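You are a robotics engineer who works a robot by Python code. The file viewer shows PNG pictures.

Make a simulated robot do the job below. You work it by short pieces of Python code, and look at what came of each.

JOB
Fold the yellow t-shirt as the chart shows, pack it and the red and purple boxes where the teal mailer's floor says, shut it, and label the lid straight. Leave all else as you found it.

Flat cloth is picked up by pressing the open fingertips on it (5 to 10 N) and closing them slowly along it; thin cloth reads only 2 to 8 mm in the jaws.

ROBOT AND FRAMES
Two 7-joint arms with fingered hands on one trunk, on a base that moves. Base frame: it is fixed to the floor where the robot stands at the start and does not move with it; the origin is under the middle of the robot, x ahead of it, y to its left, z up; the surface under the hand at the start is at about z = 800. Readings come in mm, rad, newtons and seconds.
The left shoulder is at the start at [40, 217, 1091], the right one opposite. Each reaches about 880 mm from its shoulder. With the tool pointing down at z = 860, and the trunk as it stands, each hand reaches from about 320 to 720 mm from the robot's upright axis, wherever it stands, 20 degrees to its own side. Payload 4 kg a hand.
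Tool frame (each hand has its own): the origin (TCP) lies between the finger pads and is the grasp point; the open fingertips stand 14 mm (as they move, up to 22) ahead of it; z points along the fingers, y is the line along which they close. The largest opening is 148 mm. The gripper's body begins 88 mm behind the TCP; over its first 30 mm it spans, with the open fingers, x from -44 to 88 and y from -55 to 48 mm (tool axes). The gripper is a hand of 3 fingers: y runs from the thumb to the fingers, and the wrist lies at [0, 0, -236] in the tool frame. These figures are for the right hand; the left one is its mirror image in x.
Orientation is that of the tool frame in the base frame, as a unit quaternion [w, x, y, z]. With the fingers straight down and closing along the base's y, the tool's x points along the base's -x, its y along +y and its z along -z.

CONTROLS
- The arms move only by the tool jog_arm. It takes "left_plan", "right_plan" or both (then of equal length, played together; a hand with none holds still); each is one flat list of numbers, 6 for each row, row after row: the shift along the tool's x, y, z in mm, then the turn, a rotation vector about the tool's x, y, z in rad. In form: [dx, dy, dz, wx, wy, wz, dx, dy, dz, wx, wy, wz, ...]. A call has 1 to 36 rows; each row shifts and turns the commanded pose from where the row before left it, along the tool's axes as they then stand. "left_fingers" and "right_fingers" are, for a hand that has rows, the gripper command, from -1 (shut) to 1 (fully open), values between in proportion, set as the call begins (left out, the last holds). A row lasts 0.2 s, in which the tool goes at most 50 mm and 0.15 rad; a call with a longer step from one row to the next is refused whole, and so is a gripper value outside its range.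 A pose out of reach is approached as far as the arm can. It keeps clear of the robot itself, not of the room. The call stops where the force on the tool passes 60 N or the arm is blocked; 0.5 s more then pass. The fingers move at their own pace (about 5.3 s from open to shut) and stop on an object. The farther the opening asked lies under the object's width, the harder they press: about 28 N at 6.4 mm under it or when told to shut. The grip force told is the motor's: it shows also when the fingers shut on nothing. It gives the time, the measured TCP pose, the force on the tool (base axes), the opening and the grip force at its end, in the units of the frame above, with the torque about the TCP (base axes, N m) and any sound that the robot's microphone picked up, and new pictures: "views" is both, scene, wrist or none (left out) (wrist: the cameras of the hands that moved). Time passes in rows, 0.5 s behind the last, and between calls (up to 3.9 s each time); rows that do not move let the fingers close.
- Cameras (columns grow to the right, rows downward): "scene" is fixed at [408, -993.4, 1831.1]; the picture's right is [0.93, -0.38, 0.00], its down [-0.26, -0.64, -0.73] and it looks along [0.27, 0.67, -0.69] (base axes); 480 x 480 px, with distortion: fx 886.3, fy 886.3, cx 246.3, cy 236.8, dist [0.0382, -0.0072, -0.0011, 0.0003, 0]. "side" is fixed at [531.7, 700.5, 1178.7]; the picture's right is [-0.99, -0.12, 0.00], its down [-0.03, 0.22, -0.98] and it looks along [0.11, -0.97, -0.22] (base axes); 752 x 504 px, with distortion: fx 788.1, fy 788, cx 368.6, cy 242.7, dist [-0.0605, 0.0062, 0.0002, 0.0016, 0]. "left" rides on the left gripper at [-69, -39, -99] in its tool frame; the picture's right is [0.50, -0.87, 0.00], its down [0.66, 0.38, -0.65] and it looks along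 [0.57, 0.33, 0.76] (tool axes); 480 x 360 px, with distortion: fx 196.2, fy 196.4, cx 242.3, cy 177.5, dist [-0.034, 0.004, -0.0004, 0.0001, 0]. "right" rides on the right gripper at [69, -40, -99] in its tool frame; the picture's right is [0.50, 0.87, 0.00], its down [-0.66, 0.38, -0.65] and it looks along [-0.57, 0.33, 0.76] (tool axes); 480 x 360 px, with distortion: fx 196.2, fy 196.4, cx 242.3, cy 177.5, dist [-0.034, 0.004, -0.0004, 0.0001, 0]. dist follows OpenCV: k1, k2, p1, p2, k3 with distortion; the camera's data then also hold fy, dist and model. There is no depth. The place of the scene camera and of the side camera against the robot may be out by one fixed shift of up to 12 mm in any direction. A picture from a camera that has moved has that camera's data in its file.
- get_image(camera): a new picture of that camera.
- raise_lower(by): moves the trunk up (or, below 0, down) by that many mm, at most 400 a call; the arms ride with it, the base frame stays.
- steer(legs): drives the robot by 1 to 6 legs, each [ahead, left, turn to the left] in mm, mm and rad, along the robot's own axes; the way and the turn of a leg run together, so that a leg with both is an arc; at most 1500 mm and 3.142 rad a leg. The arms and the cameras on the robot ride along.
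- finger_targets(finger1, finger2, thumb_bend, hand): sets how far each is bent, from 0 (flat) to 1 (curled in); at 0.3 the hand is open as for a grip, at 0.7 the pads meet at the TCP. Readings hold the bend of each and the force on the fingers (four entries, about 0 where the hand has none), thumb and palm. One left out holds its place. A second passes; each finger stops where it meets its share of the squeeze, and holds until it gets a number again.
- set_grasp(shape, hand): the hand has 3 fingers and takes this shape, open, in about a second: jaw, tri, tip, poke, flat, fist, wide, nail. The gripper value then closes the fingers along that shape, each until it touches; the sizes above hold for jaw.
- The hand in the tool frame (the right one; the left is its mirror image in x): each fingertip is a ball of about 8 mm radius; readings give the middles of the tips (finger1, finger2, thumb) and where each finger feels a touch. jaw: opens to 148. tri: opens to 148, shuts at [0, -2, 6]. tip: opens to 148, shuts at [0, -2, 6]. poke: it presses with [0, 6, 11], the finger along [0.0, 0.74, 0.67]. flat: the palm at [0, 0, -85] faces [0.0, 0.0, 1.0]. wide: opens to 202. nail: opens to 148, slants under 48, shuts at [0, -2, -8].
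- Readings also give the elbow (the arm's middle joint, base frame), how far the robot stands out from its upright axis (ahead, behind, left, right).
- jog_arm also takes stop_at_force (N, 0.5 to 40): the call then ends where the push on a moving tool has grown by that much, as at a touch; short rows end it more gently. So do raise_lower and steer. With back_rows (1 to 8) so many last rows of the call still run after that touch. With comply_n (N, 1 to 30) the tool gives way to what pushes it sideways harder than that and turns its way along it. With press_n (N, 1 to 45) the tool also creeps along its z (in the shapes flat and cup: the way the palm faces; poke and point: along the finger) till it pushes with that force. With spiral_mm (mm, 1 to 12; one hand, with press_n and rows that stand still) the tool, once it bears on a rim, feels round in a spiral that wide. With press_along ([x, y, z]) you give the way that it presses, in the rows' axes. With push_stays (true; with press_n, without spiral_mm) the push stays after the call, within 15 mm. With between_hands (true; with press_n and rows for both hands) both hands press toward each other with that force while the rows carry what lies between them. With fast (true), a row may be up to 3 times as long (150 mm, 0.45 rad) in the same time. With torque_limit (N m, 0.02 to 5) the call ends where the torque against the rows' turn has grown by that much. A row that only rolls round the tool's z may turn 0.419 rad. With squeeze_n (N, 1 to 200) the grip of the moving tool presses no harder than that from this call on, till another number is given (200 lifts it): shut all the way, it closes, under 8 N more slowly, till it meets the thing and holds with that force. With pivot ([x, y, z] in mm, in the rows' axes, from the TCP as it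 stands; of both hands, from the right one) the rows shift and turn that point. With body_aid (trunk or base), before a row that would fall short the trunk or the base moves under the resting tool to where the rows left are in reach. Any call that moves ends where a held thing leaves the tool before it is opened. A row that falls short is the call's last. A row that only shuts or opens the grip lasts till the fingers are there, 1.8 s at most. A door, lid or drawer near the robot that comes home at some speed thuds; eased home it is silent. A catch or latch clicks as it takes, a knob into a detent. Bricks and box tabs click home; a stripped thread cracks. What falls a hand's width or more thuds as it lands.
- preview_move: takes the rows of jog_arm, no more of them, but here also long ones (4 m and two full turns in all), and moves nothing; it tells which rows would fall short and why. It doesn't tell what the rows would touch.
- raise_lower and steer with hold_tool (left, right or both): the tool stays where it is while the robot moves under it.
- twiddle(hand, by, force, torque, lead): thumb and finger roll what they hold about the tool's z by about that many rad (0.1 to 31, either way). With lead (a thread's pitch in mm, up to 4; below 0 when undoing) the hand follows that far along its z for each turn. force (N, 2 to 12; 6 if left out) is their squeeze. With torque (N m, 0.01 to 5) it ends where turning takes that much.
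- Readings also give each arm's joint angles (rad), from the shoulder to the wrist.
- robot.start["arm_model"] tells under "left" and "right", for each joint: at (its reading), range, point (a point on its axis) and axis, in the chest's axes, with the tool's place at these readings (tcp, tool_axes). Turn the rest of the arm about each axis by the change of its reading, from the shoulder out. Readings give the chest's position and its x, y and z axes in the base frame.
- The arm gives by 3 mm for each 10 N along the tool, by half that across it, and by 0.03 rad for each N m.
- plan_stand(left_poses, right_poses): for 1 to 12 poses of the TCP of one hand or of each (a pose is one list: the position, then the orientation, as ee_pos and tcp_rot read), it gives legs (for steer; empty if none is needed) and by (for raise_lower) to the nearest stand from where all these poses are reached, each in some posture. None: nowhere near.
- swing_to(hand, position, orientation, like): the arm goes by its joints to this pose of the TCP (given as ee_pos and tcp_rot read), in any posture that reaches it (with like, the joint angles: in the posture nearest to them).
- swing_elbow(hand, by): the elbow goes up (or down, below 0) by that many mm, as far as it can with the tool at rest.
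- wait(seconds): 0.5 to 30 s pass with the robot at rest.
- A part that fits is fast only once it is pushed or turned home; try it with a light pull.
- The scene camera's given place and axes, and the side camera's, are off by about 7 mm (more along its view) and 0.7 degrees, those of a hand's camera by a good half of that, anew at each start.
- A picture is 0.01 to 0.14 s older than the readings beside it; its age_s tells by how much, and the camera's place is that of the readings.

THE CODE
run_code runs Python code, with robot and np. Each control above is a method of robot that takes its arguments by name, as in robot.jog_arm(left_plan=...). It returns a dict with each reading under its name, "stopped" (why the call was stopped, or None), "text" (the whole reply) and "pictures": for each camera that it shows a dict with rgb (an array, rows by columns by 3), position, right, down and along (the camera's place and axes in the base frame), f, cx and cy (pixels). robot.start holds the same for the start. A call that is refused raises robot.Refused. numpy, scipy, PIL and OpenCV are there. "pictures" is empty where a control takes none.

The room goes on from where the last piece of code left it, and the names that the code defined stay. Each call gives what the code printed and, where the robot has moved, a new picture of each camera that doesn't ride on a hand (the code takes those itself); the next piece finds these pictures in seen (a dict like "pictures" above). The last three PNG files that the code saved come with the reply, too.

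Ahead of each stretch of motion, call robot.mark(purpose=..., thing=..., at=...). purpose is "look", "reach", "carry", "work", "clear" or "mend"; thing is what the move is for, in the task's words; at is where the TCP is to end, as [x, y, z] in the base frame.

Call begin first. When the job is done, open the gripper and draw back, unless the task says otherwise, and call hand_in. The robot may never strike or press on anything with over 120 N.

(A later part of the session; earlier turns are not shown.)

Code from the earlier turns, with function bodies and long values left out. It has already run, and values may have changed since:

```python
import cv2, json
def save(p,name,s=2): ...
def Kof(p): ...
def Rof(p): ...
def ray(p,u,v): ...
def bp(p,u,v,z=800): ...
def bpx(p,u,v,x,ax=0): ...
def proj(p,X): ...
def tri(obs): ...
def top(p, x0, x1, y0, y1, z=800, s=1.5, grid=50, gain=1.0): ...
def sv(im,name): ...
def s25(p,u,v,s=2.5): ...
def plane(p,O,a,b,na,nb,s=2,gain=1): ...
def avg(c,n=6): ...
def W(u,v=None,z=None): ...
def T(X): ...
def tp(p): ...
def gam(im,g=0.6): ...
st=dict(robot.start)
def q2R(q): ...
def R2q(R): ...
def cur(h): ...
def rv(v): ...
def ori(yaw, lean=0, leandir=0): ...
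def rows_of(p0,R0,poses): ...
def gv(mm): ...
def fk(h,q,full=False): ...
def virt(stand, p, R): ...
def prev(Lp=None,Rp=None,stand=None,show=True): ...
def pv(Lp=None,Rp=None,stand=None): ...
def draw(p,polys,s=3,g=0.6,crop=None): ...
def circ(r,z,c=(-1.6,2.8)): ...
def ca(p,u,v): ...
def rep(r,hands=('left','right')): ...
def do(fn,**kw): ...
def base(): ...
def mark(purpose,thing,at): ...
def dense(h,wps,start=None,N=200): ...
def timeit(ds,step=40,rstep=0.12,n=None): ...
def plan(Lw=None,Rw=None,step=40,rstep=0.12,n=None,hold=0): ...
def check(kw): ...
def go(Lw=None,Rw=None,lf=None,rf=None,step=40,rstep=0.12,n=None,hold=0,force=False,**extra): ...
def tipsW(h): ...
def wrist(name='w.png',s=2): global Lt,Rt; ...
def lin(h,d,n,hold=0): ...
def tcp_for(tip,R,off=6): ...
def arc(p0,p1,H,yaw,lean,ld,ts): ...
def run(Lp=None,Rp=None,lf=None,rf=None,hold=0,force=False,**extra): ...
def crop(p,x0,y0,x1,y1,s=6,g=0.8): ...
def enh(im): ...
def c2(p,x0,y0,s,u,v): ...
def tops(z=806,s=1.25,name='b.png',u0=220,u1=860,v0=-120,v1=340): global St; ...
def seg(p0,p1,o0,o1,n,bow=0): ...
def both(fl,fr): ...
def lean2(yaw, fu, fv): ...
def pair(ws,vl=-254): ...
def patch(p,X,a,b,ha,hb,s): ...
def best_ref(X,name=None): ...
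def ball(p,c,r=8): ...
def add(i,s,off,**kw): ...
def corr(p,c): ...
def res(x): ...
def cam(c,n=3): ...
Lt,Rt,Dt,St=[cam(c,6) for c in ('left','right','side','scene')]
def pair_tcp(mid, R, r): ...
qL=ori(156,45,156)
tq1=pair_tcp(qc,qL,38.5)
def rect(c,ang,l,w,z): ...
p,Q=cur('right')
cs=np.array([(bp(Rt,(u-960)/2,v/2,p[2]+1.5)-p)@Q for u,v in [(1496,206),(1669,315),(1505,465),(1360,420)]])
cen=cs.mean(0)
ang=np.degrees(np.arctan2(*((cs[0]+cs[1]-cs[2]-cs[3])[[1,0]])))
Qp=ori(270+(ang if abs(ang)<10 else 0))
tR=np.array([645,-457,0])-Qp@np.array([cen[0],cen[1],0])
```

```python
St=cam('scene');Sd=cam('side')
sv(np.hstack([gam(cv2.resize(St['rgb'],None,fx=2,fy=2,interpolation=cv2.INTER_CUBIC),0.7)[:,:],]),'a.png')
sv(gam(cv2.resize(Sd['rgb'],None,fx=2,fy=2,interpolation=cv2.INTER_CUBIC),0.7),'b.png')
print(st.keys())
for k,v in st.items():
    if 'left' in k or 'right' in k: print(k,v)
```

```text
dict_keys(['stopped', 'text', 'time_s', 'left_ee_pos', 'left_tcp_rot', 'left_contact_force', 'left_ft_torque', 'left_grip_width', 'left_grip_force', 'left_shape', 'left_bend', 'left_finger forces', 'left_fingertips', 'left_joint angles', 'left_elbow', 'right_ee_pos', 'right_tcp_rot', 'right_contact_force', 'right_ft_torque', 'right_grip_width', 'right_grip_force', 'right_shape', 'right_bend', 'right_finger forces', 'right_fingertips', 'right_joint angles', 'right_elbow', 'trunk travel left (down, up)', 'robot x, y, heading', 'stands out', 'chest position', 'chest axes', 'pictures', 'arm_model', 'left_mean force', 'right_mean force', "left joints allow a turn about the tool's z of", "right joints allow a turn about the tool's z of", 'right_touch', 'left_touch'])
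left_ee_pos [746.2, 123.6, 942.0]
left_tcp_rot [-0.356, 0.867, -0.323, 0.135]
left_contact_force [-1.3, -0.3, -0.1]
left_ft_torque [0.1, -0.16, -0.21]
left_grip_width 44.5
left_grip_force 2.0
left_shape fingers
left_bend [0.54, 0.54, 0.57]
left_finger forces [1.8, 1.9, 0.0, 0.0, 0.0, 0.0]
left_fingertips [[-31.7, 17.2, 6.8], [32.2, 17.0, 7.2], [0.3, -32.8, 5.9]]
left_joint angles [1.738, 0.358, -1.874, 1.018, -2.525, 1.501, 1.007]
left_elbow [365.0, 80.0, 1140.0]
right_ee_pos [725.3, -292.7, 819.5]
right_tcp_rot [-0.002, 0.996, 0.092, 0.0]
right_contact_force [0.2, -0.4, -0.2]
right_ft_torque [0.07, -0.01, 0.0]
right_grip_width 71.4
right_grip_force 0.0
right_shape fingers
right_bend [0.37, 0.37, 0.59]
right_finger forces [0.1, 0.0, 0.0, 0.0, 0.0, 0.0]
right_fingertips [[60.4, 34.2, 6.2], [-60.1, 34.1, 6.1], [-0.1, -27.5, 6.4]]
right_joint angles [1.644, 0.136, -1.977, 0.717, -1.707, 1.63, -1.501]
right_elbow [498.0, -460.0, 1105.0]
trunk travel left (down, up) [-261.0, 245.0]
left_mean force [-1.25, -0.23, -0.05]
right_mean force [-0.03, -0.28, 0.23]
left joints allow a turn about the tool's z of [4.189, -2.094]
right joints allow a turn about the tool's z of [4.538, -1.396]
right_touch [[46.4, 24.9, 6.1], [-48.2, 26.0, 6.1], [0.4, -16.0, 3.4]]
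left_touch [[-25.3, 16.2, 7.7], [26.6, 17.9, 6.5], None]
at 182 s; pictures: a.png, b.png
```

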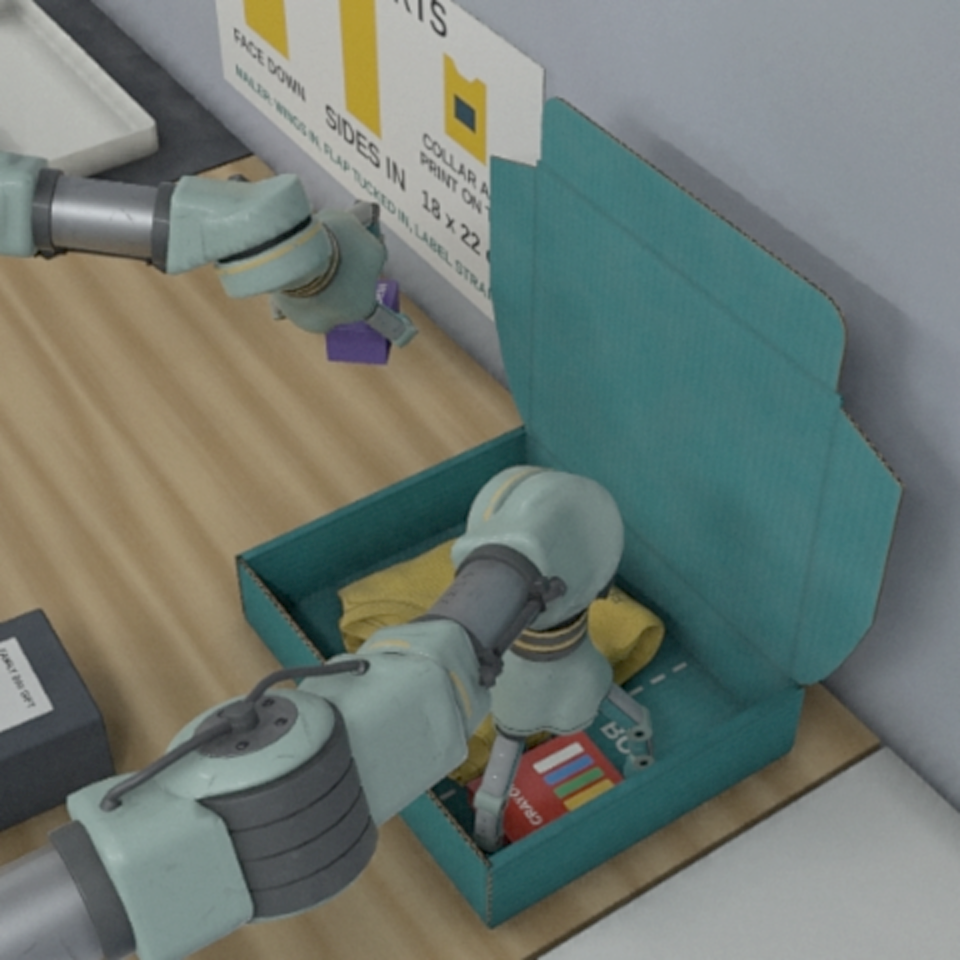

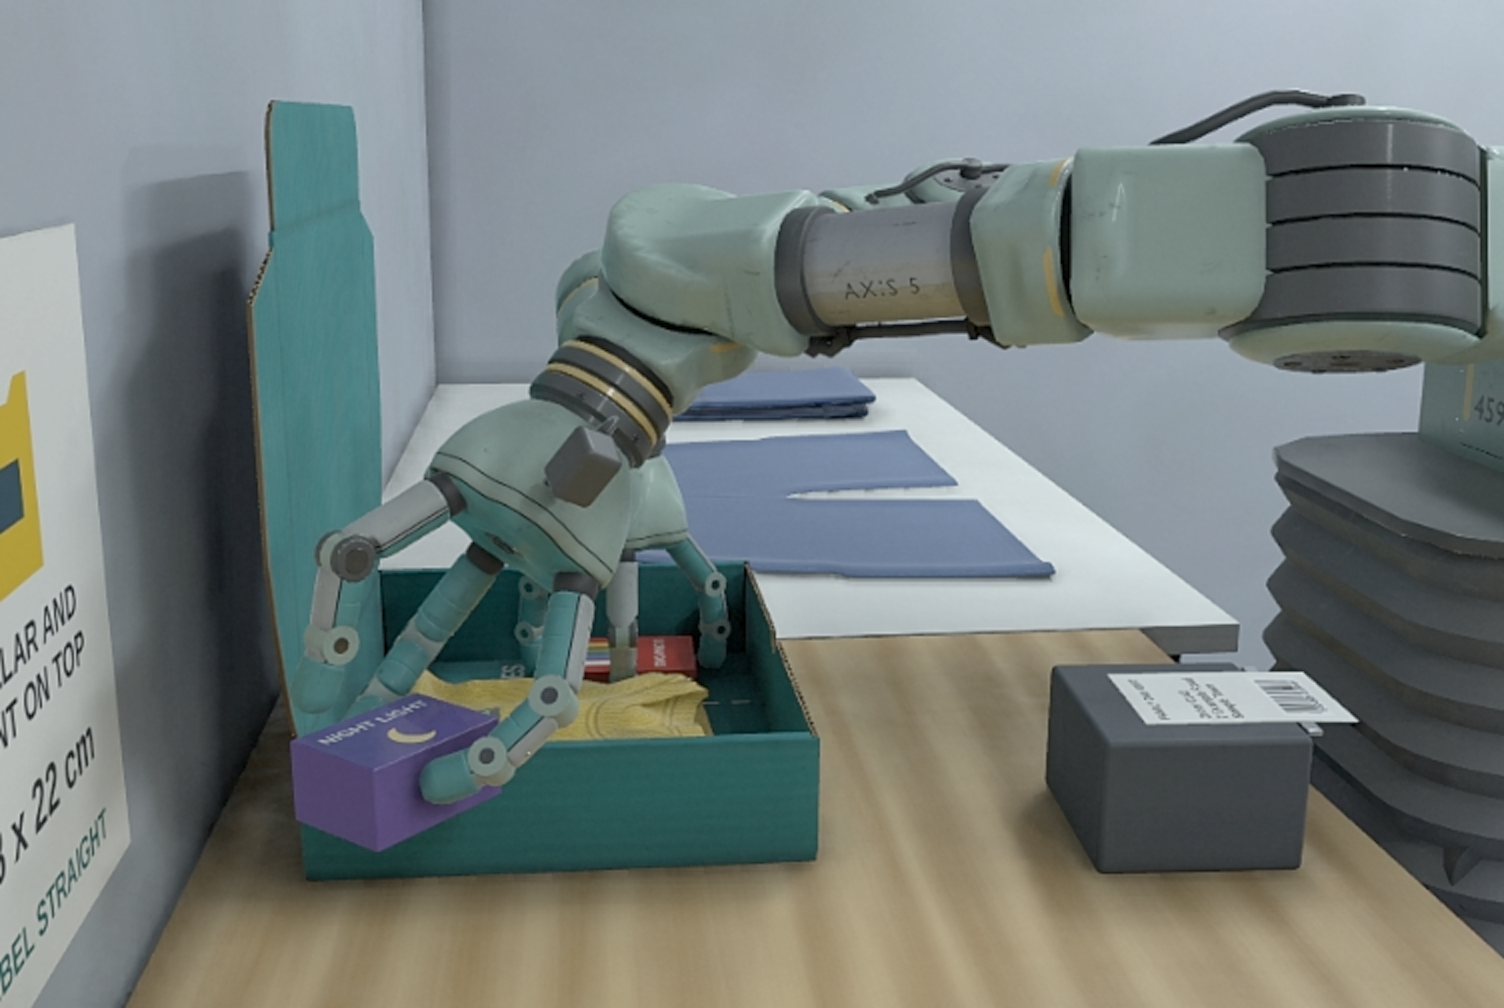

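```python
pR,RR=cur('right')
park=(np.array([640,-625,1020.]),ori(225,55,195))
way=[(pR+[0,0,50],RR),(pR+[-3,-8,110],RR),(np.array([635,-520,985.]),ori(250,22,195)),park]
pv(None,way)
mark('clear','red box',park[0])
do('finger_targets',finger1=0.585,finger2=0.585,hand='left')
print(st['left_finger forces'],st['left_bend'])
go(None,way,step=35)
wrist()
```

```text
['every row is in reach']
t 182.6 stopped None
left p [755.5 -34.1 941.9] z [ 0.56  0.42 -0.71] y [-0.57 -0.43 -0.7 ] F [-1.2  0.2  0. ] w 43.2 gf 3.9 ff [3.9, 3.8, 0.0, 0.0, 0.1, 0.0] elb [ 374.    2. 1140.]
right p [ 648.6 -437.2  819.6] z [ 0.  0. -1.] y [-0.03 -1.   -0.  ] F [-0.1 -0.6  0. ] w 71.5 gf 0.2 ff [0.0, 0.0, 0.1, 0.0, 0.0, 0.0] elb [ 391. -553. 1105.]
  > left_mean force: [-1.27, -0.26, -0.04]
  > left_touch: [[-26.3, 15.2, 8.1], [25.5, 18.8, 6.2], -]
  > right_mean force: [0.02, -0.35, 0.01]
[3.9, 3.8, 0.0, 0.0, 0.1, 0.0] [0.55, 0.55, 0.57]
rows 16
t 187.0 stopped None
left p [755.4 -35.3 941.9] z [ 0.56  0.42 -0.71] y [-0.57 -0.43 -0.7 ] F [-1.7  0.3 -0.5] w 43.2 gf 3.7 ff [3.9, 3.9, 0.1, 0.1, 0.0, 0.0] elb [ 375.    2. 1139.]
right p [ 639.4 -625.  1020.4] z [ 0.79  0.21 -0.58] y [-0.35 -0.61 -0.71] F [-0.1 -2.6  3.8] w 71.7 gf 0.1 ff [0.0, 0.1, 0.0, 0.0, 0.0, 0.0] elb [ 223. -838. 1133.]
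  > left_touch: [[-25.7, 15.4, 8.3], [26.0, 18.3, 5.7], -]
  > right joints allow a turn about the tool's z of: [3.84, -3.316]
at 187 s; pictures: scene, side, w.png
```

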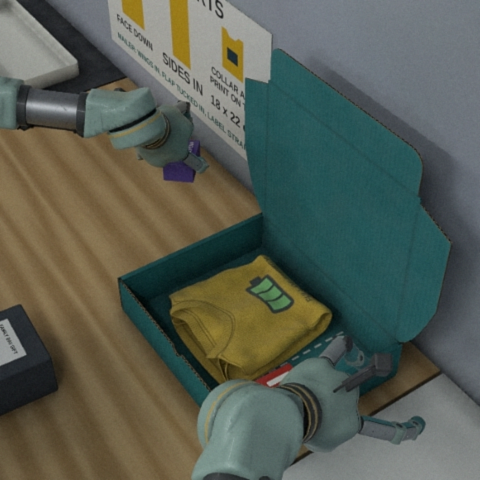

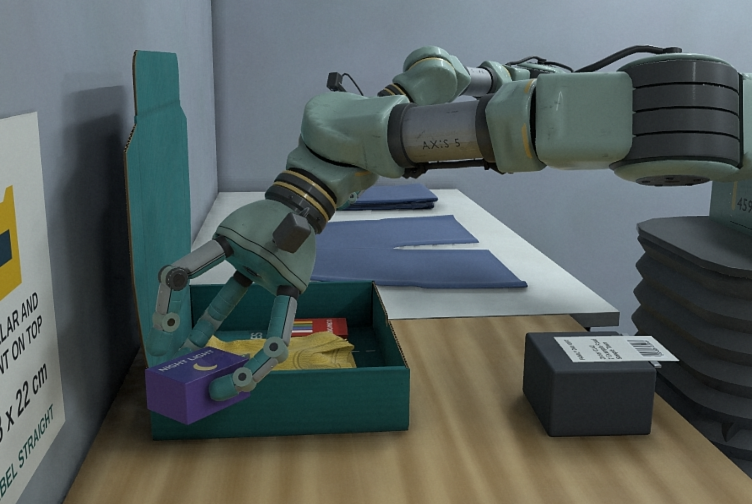

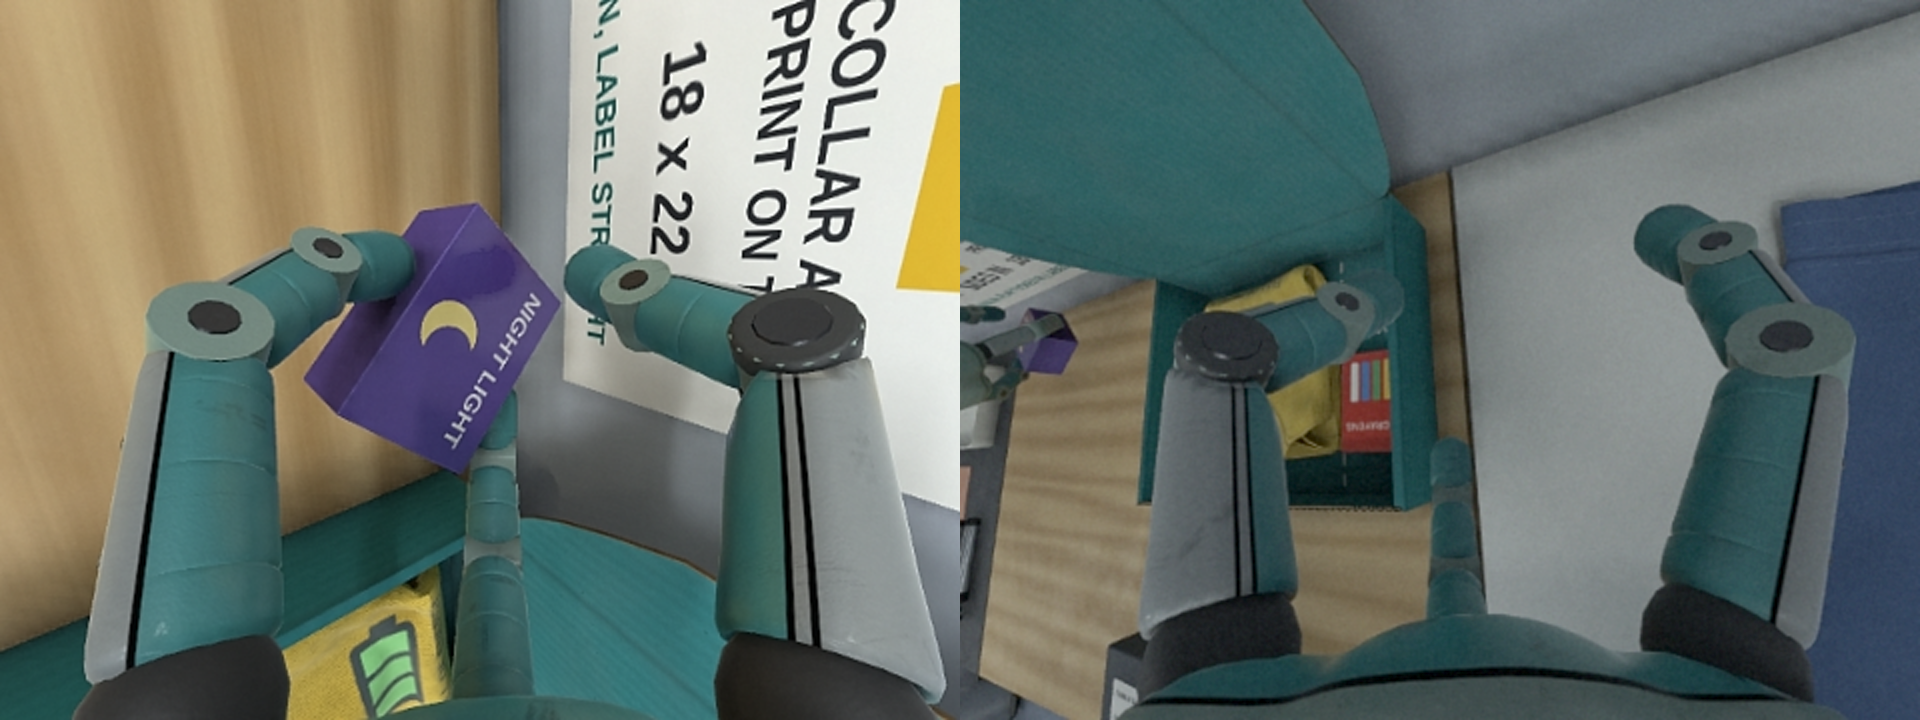

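```python
tq2=tq1+[4,2.5,0]
way=[(np.array([715,-130,958.]),ori(203,45,203)),(np.array([700,-340,958.]),ori(172,45,172)),(tq2+[-14,4,85],qL),(tq2+[-2,0,35],qL)]
pv(way,None)
mark('carry','purple box',tq2)
go(way,None,step=32)
wrist()
```

```text
['every row is in reach']
rows 18
t 191.3 stopped None
left p [ 755.1 -457.9  877.9] z [ 0.65 -0.29 -0.71] y [-0.64  0.29 -0.71] F [-0.5  1.3  0. ] w 43.0 gf 2.8 ff [3.9, 3.9, 0.0, 0.0, 0.1, 0.1] elb [ 366. -233. 1065.]
right p [ 639.4 -624.7 1020.6] z [ 0.79  0.21 -0.58] y [-0.35 -0.61 -0.71] F [ 0.2 -2.6  4.2] w 71.7 gf 0.2 ff [0.0, 0.0, 0.0, 0.0, 0.0, 0.1] elb [ 224. -838. 1134.]
  > left_touch: [[-25.8, 15.1, 7.0], [26.0, 18.0, 5.5], -]
  > left joints allow a turn about the tool's z of: [3.142, -2.967]
at 191 s; pictures: scene, side, w.png
```

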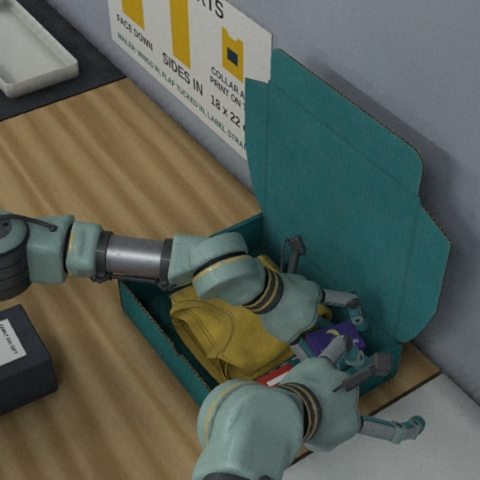

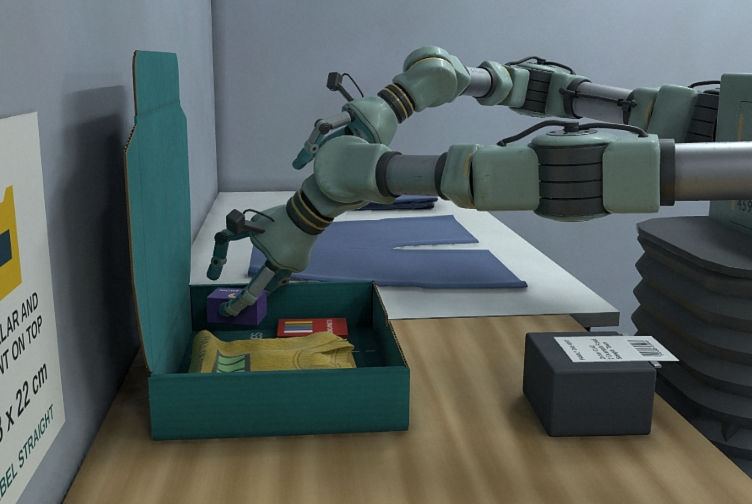

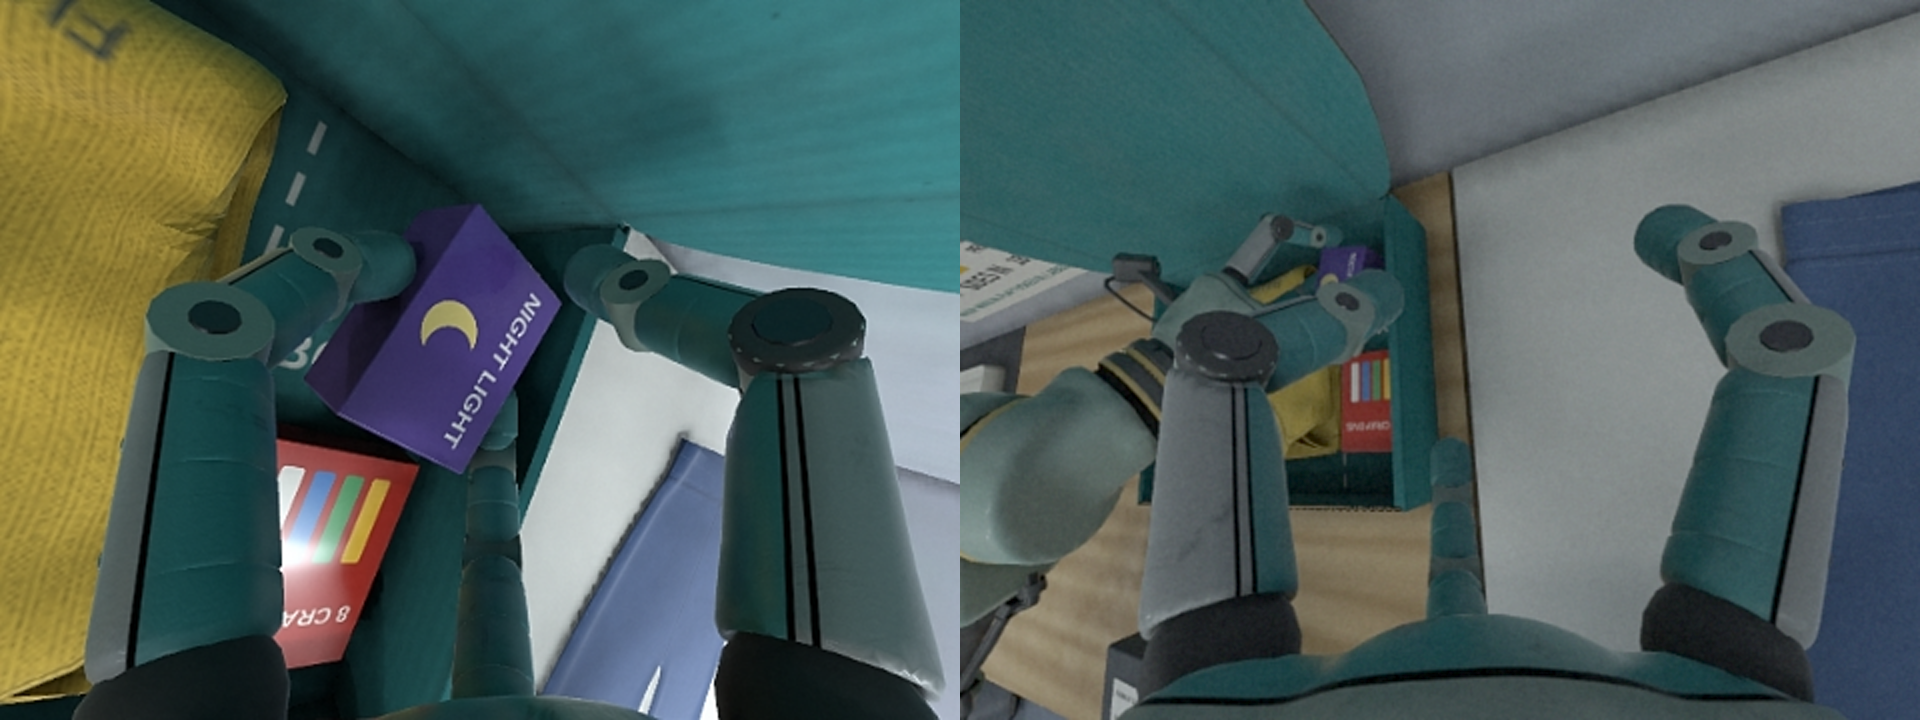

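```python
zt=cur('left')[0][2]-42+35
for x,y in [(480,206),(562,302),(461,473),(338,413)]:
    print(bp(Lt,(x+.5)/2-.5,(y+.5)/2-.5,zt).round(1))
print('red',[bp(Lt,(x+.5)/2-.5,(y+.5)/2-.5,826).round(1) for x,y in [(419,464),(280,437)]])
print('wall',[bp(Lt,(x+.5)/2-.5,(y+.5)/2-.5,872).round(1) for x,y in [(627,232),(521,511)]])
print('dash',[bp(Lt,(x+.5)/2-.5,(y+.5)/2-.5,803).round(1) for x,y in [(318,135),(296,188)]])
print(tipsW('left').round(1))
```

```text
[ 789.1 -441.7  870.9]
[ 778.6 -489.3  870.9]
[ 709.7 -472.6  870.9]
[ 720.4 -424.8  870.9]
red [array([ 695.5, -488.1,  826. ]), array([ 697.1, -427.4,  826. ])]
wall [array([ 818.4, -509.8,  872. ]), array([ 698.7, -508.6,  872. ])]
dash [array([ 804.5, -405.6,  803. ]), array([ 782.7, -405.9,  803. ])]
[[ 762.  -425.7  862.2]
 [ 735.8 -484.5  860.6]
 [ 779.9 -469.3  897. ]]
at 191 s; pictures: none, as the robot has not moved
```

```python
r=do('jog_arm',left_plan=lin('left',[0,3,-26],3)+lin('left',[0,0,-8.5],3),stop_at_force=4)
wrist()
```

```text
t 193.6 stopped None
left p [ 755.7 -454.3  843.1] z [ 0.65 -0.28 -0.71] y [-0.65  0.29 -0.71] F [-0.7  1.3  0.1] w 43.0 gf 4.5 ff [3.9, 4.0, 0.0, 0.1, 0.0, 0.0] elb [ 358. -246. 1046.]
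right p [ 639.5 -624.7 1020.5] z [ 0.79  0.21 -0.58] y [-0.35 -0.61 -0.71] F [-0.  -2.5  4.3] w 71.7 gf 0.1 ff [0.0, 0.1, 0.0, 0.0, 0.0, 0.0] elb [ 224. -837. 1134.]
  > left_touch: [[-26.8, 15.1, 7.6], [26.4, 18.5, 5.6], -]
  > left joints allow a turn about the tool's z of: [3.142, -2.967]
at 194 s; pictures: scene, side, w.png
```

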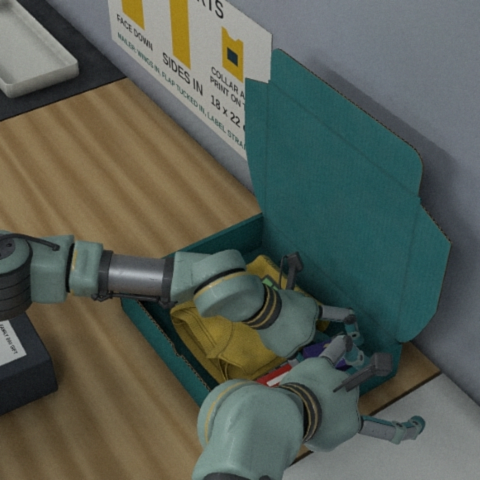

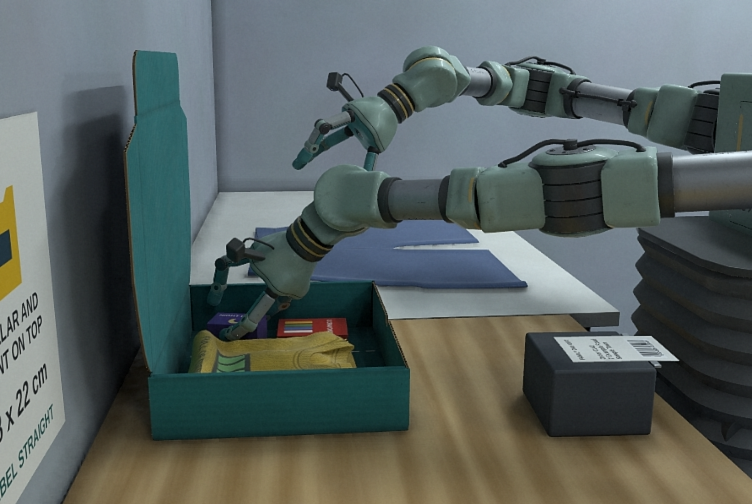

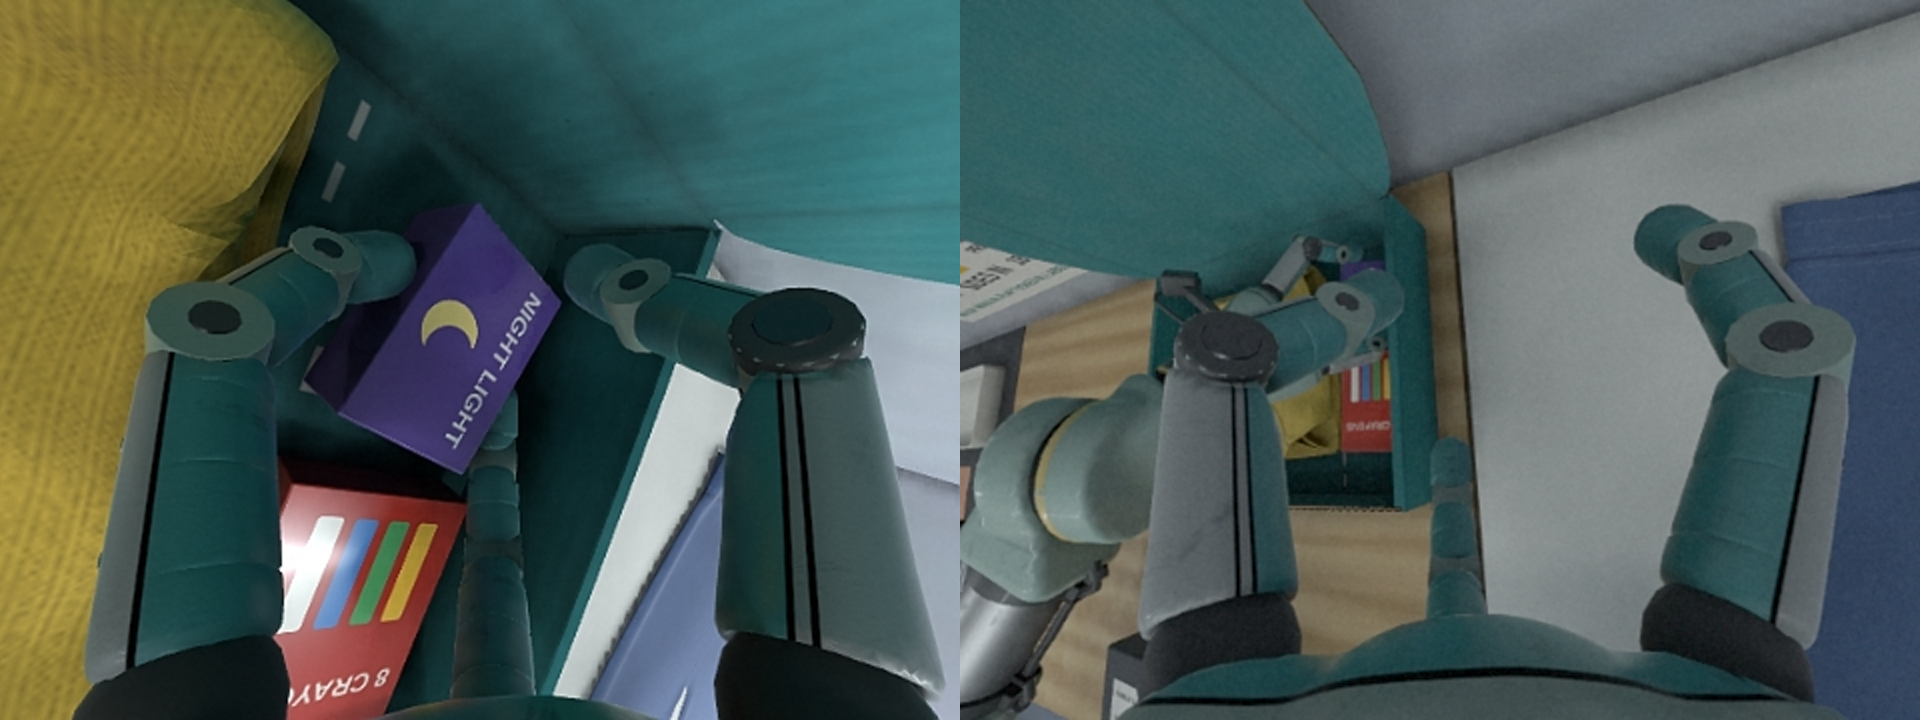

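```python
pL_,RL_=cur('left')
parkL=(np.array([680,-170,1030.]),ori(150,72,172))
way=[(pL_+[-8,3,40],RL_),(pL_+[-25,20,100],RL_),(np.array([695,-320,1000.]),ori(153,57,162)),parkL]
pv(way,None)
mark('clear','purple box',parkL[0])
do('finger_targets',finger1=0.512,finger2=0.512,hand='left')
print(st['left_finger forces'],st['left_bend'])
if max(st['left_finger forces'][:2])<0.8:
    go(way,None,step=35)
wrist()
```

```text
['left hand would fall short: row 4 (row 4: joint 5 at its end (1 is at the shoulder); short by 61.0 mm and 0.14 rad; another posture of the arm reaches the last pose; with body_aid the robot looks for a place from which the rows are in reach)']
t 194.6 stopped None
left p [ 755.6 -454.2  843.2] z [ 0.65 -0.28 -0.71] y [-0.65  0.29 -0.71] F [-0.8  1.4  0.2] w 50.6 gf 0.0 ff [0.0, 0.0, 0.0, 0.1, 0.0, 0.0] elb [ 358. -246. 1046.]
right p [ 639.4 -624.9 1020.4] z [ 0.79  0.21 -0.58] y [-0.35 -0.61 -0.71] F [ 0.  -2.4  3.8] w 71.7 gf 0.1 ff [0.0, 0.0, 0.1, 0.0, 0.0, 0.0] elb [ 224. -837. 1134.]
  > left_mean force: [-0.93, 1.13, 0.26]
  > right_mean force: [0.57, -2.48, 4.11]
[0.0, 0.0, 0.0, 0.1, 0.0, 0.0] [0.51, 0.51, 0.57]
['left hand would fall short: row 12, 13, 14 (row 12: joint 5 at its end (1 is at the shoulder); short by 27.0 mm and 0.052 rad; another posture of the arm reaches the last pose; with body_aid the robot looks for a place from which the rows are in reach)']
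Traceback (most recent call last):
  File "code70", line 9, in <module>
    go(way,None,step=35)
    ~~^^^^^^^^^^^^^^^^^^
  File "code11", line 36, in go
    if not check(kw) and not force: raise RuntimeError('not in reach')
                                    ^^^^^^^^^^^^^^^^^^^^^^^^^^^^^^^^^^
RuntimeError: not in reach
at 195 s; pictures: scene, side
```

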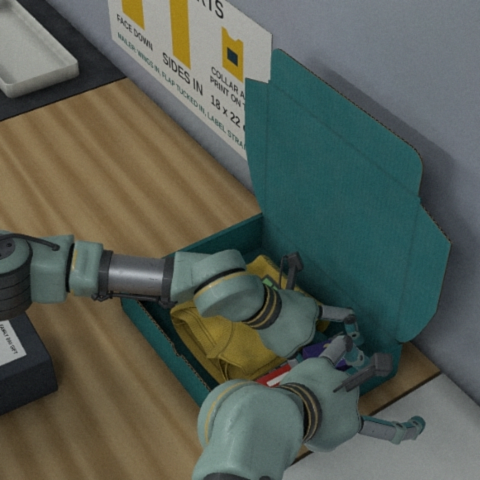

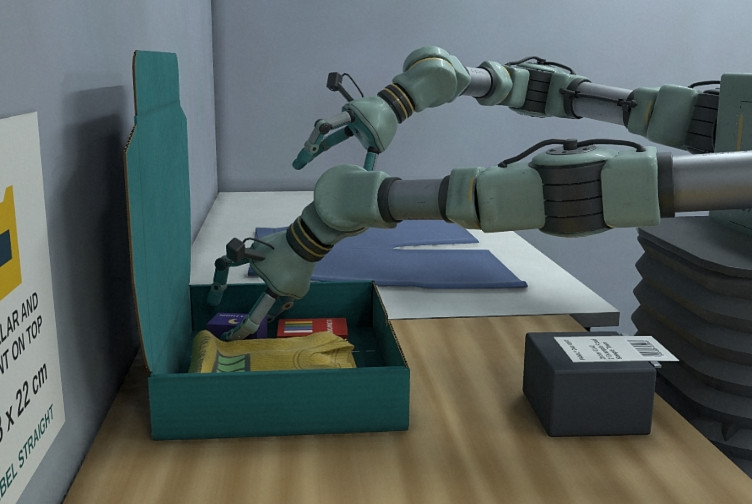

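```python
def bplane(p,x,y,O,n):
    a=bp(p,x,y,0.);c=np.array(p['position']);d=a-c
    return c+d*((np.array(O)-c)@n)/(d@n)
# old images Lt (pose at 843), Rt
def link(p,h,az,pts,offs):
    P_,R_=cur(h);e=R_@np.array([np.cos(np.radians(az)),np.sin(np.radians(az)),0]);n=np.cross(R_[:,2],e)
    if n@(np.array(p['position'])-P_)<0:n=-n
    for (x,y),o in zip(pts,offs):
        X=bplane(p,(x+.5)/2-.5,(y+.5)/2-.5,P_+n*o,n)-P_
        print(h,az,round(X@e,1),round(X@R_[:,2],1))
link(Lt,'left',150,[(215,318),(323,247),(383,265)],[12,9.5,0])
link(Lt,'left',270,[(795,320),(632,280),(598,275)],[13,10,0])
link(Rt,'right',30,[(820,336),(756,240),(710,238)],[12,9.5,0])
link(Rt,'right',270,[(278,338),(386,300),(412,300)],[13,10,0])
St=cam('scene',5)
im=plane(St,[818,-90,1220],[0,-1,0],[0,0,-1],520,380,s=2.5,gain=1.5)
im2=plane(cam('right'),[818,-90,1220],[0,-1,0],[0,0,-1],520,380,s=2.5,gain=1.5)
def grid(im):
    im=im.copy()
    for v in range(-100,-610,-50):
        x=int((-90-v)*2.5);cv2.line(im,(x,0),(x,12),(255,0,0),1);cv2.putText(im,str(v),(x-18,26),0,.45,(255,0,0),1)
    for z in range(850,1220,50):
        y=int((1220-z)*2.5);cv2.line(im,(0,y),(12,y),(255,0,0),1);cv2.putText(im,str(z),(14,y+4),0,.45,(255,0,0),1)
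    return im
sv(grid(im),'a.png');sv(grid(im2),'b.png')
```

```text
left 150 56.6 -45.4
left 150 50.4 -10.4
left 150 36.5 9.4
left 270 57.8 -47.4
left 270 41.0 -17.5
left 270 34.8 5.5
right 30 66.1 -52.2
right 30 72.7 -18.3
right 30 70.3 3.8
right 270 54.4 -46.1
right 270 38.4 -17.2
right 270 30.0 2.8
at 195 s; pictures: a.png, b.png
```

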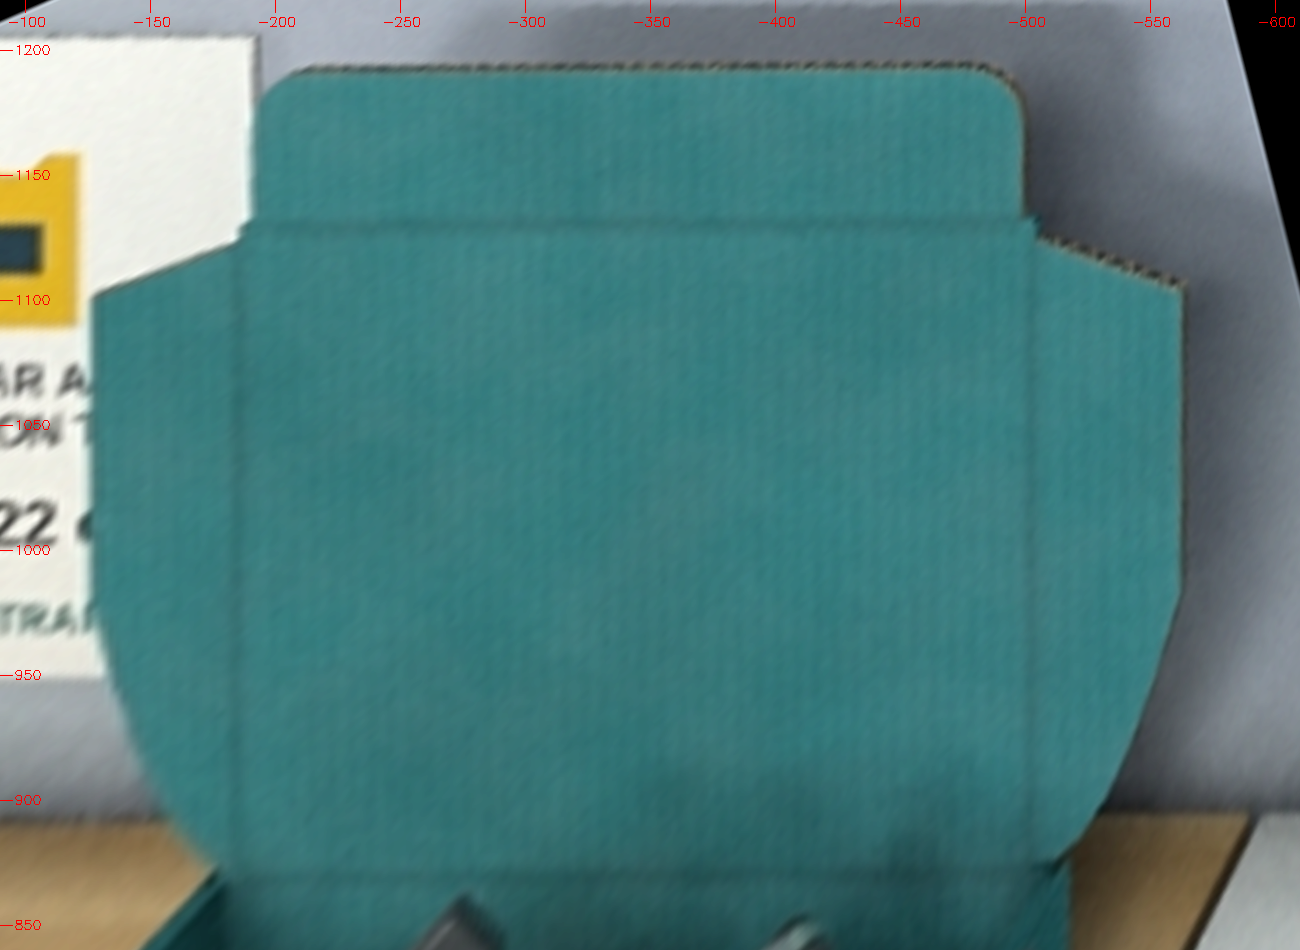

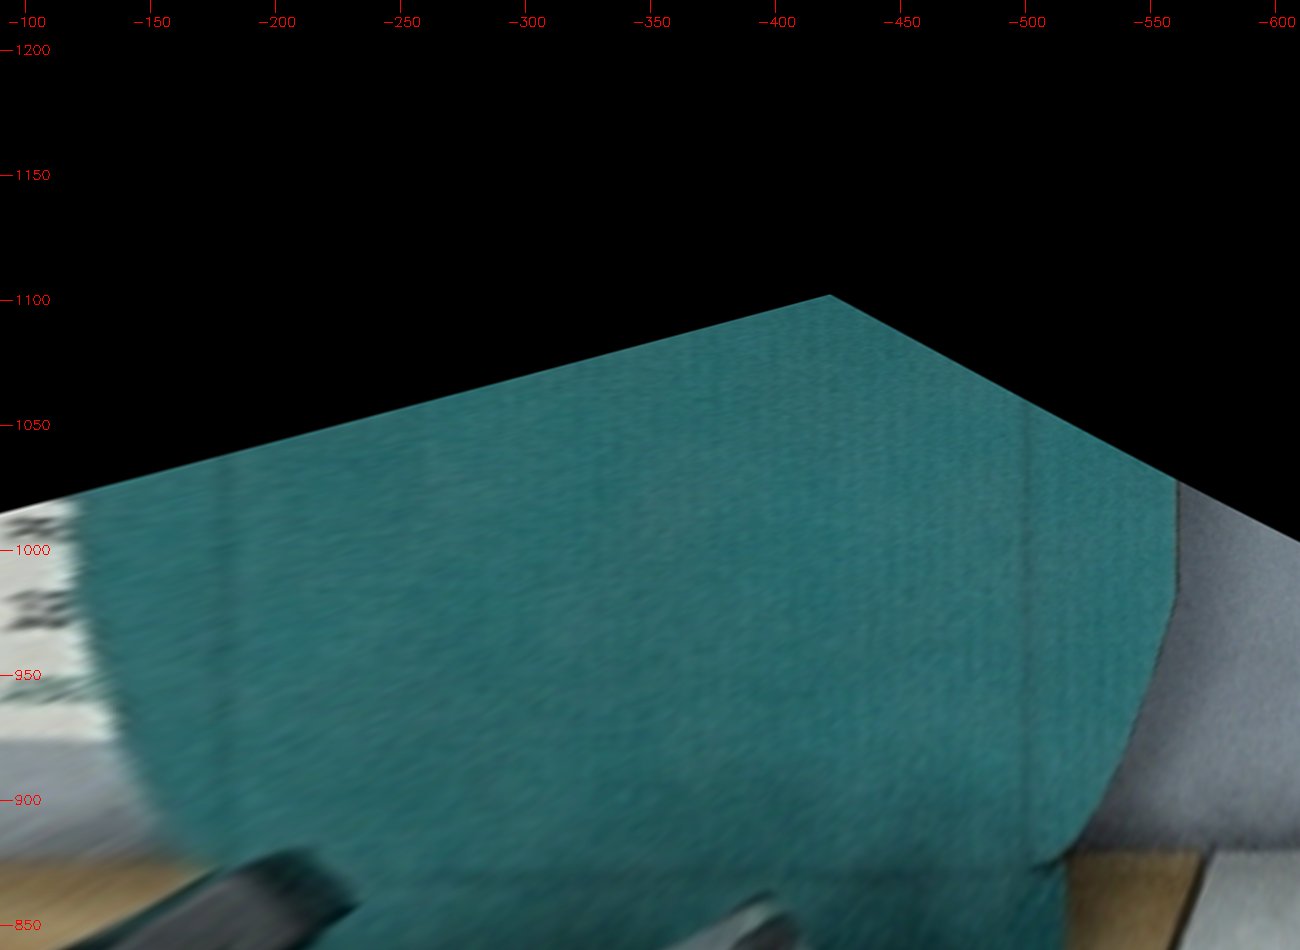

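```python
Sd=cam('side',5)
def zoom(p,x0,y0,x1,y1,s=6,g=0.7):
    im=gam(cv2.resize(p['rgb'][y0:y1,x0:x1],None,fx=s,fy=s,interpolation=cv2.INTER_CUBIC),g).copy()
    stp=10 if s>=5 else 20
    for x in range(x0+(-x0)%stp,x1,stp):
        X=int((x-x0+.5)*s);cv2.line(im,(X,0),(X,8),(255,0,0),1)
        if x%(2*stp)==0: cv2.putText(im,str(x),(X-12,20),0,.4,(255,0,0),1)
    for y in range(y0+(-y0)%stp,y1,stp):
        Y=int((y-y0+.5)*s);cv2.line(im,(0,Y),(8,Y),(255,0,0),1)
        if y%(2*stp)==0: cv2.putText(im,str(y),(10,Y+4),0,.4,(255,0,0),1)
    return im
def lidpts(th_=90,phL=0,phR=0,psi=0,H=(817.5,871)):
    t=np.radians(th_);s_=np.array([-np.cos(t),0,np.sin(t)]);n_=np.array([-np.sin(t),0,-np.cos(t)]);O=np.array([H[0],0,H[1]]);V=np.array([0,1.,0])
    P=lambda s,v,y=0:O+s*s_+v*V+y*n_
    lid=np.array([P(0,-186),P(260,-186),P(260,-502.5),P(0,-502.5),P(0,-186)])
    out=[lid]
    for v0,sg,ph in((-186,1,phL),(-502.5,-1,phR)):
        c,s=np.cos(np.radians(ph)),np.sin(np.radians(ph))
        out.append(np.array([P(a,v0+sg*d*c,d*s) for a,d in[(2,2),(5,14),(25,29),(65,47),(110,60),(232,60),(253,0)]]))
    c,s=np.cos(np.radians(psi)),np.sin(np.radians(psi))
    out.append(np.array([P(260+d*c,v,d*s) for v,d in[(-191,0),(-191,42),(-197,55),(-210,60),(-481,60),(-494,55),(-499,42),(-499,0)]]))
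    return out
pl=[(X,(255,0,0)) for X in lidpts()]
sv(np.hstack([draw(St,pl,s=3,crop=(230,30,470,360)),draw(Sd,pl,s=3,crop=(100,40,260,370))]),'a.png')
sv(draw(cam('right'),pl,s=3),'b.png')
sv(draw(cam('left'),pl,s=3),'c.png')
```

```text
at 195 s; pictures: a.png, b.png, c.png
```

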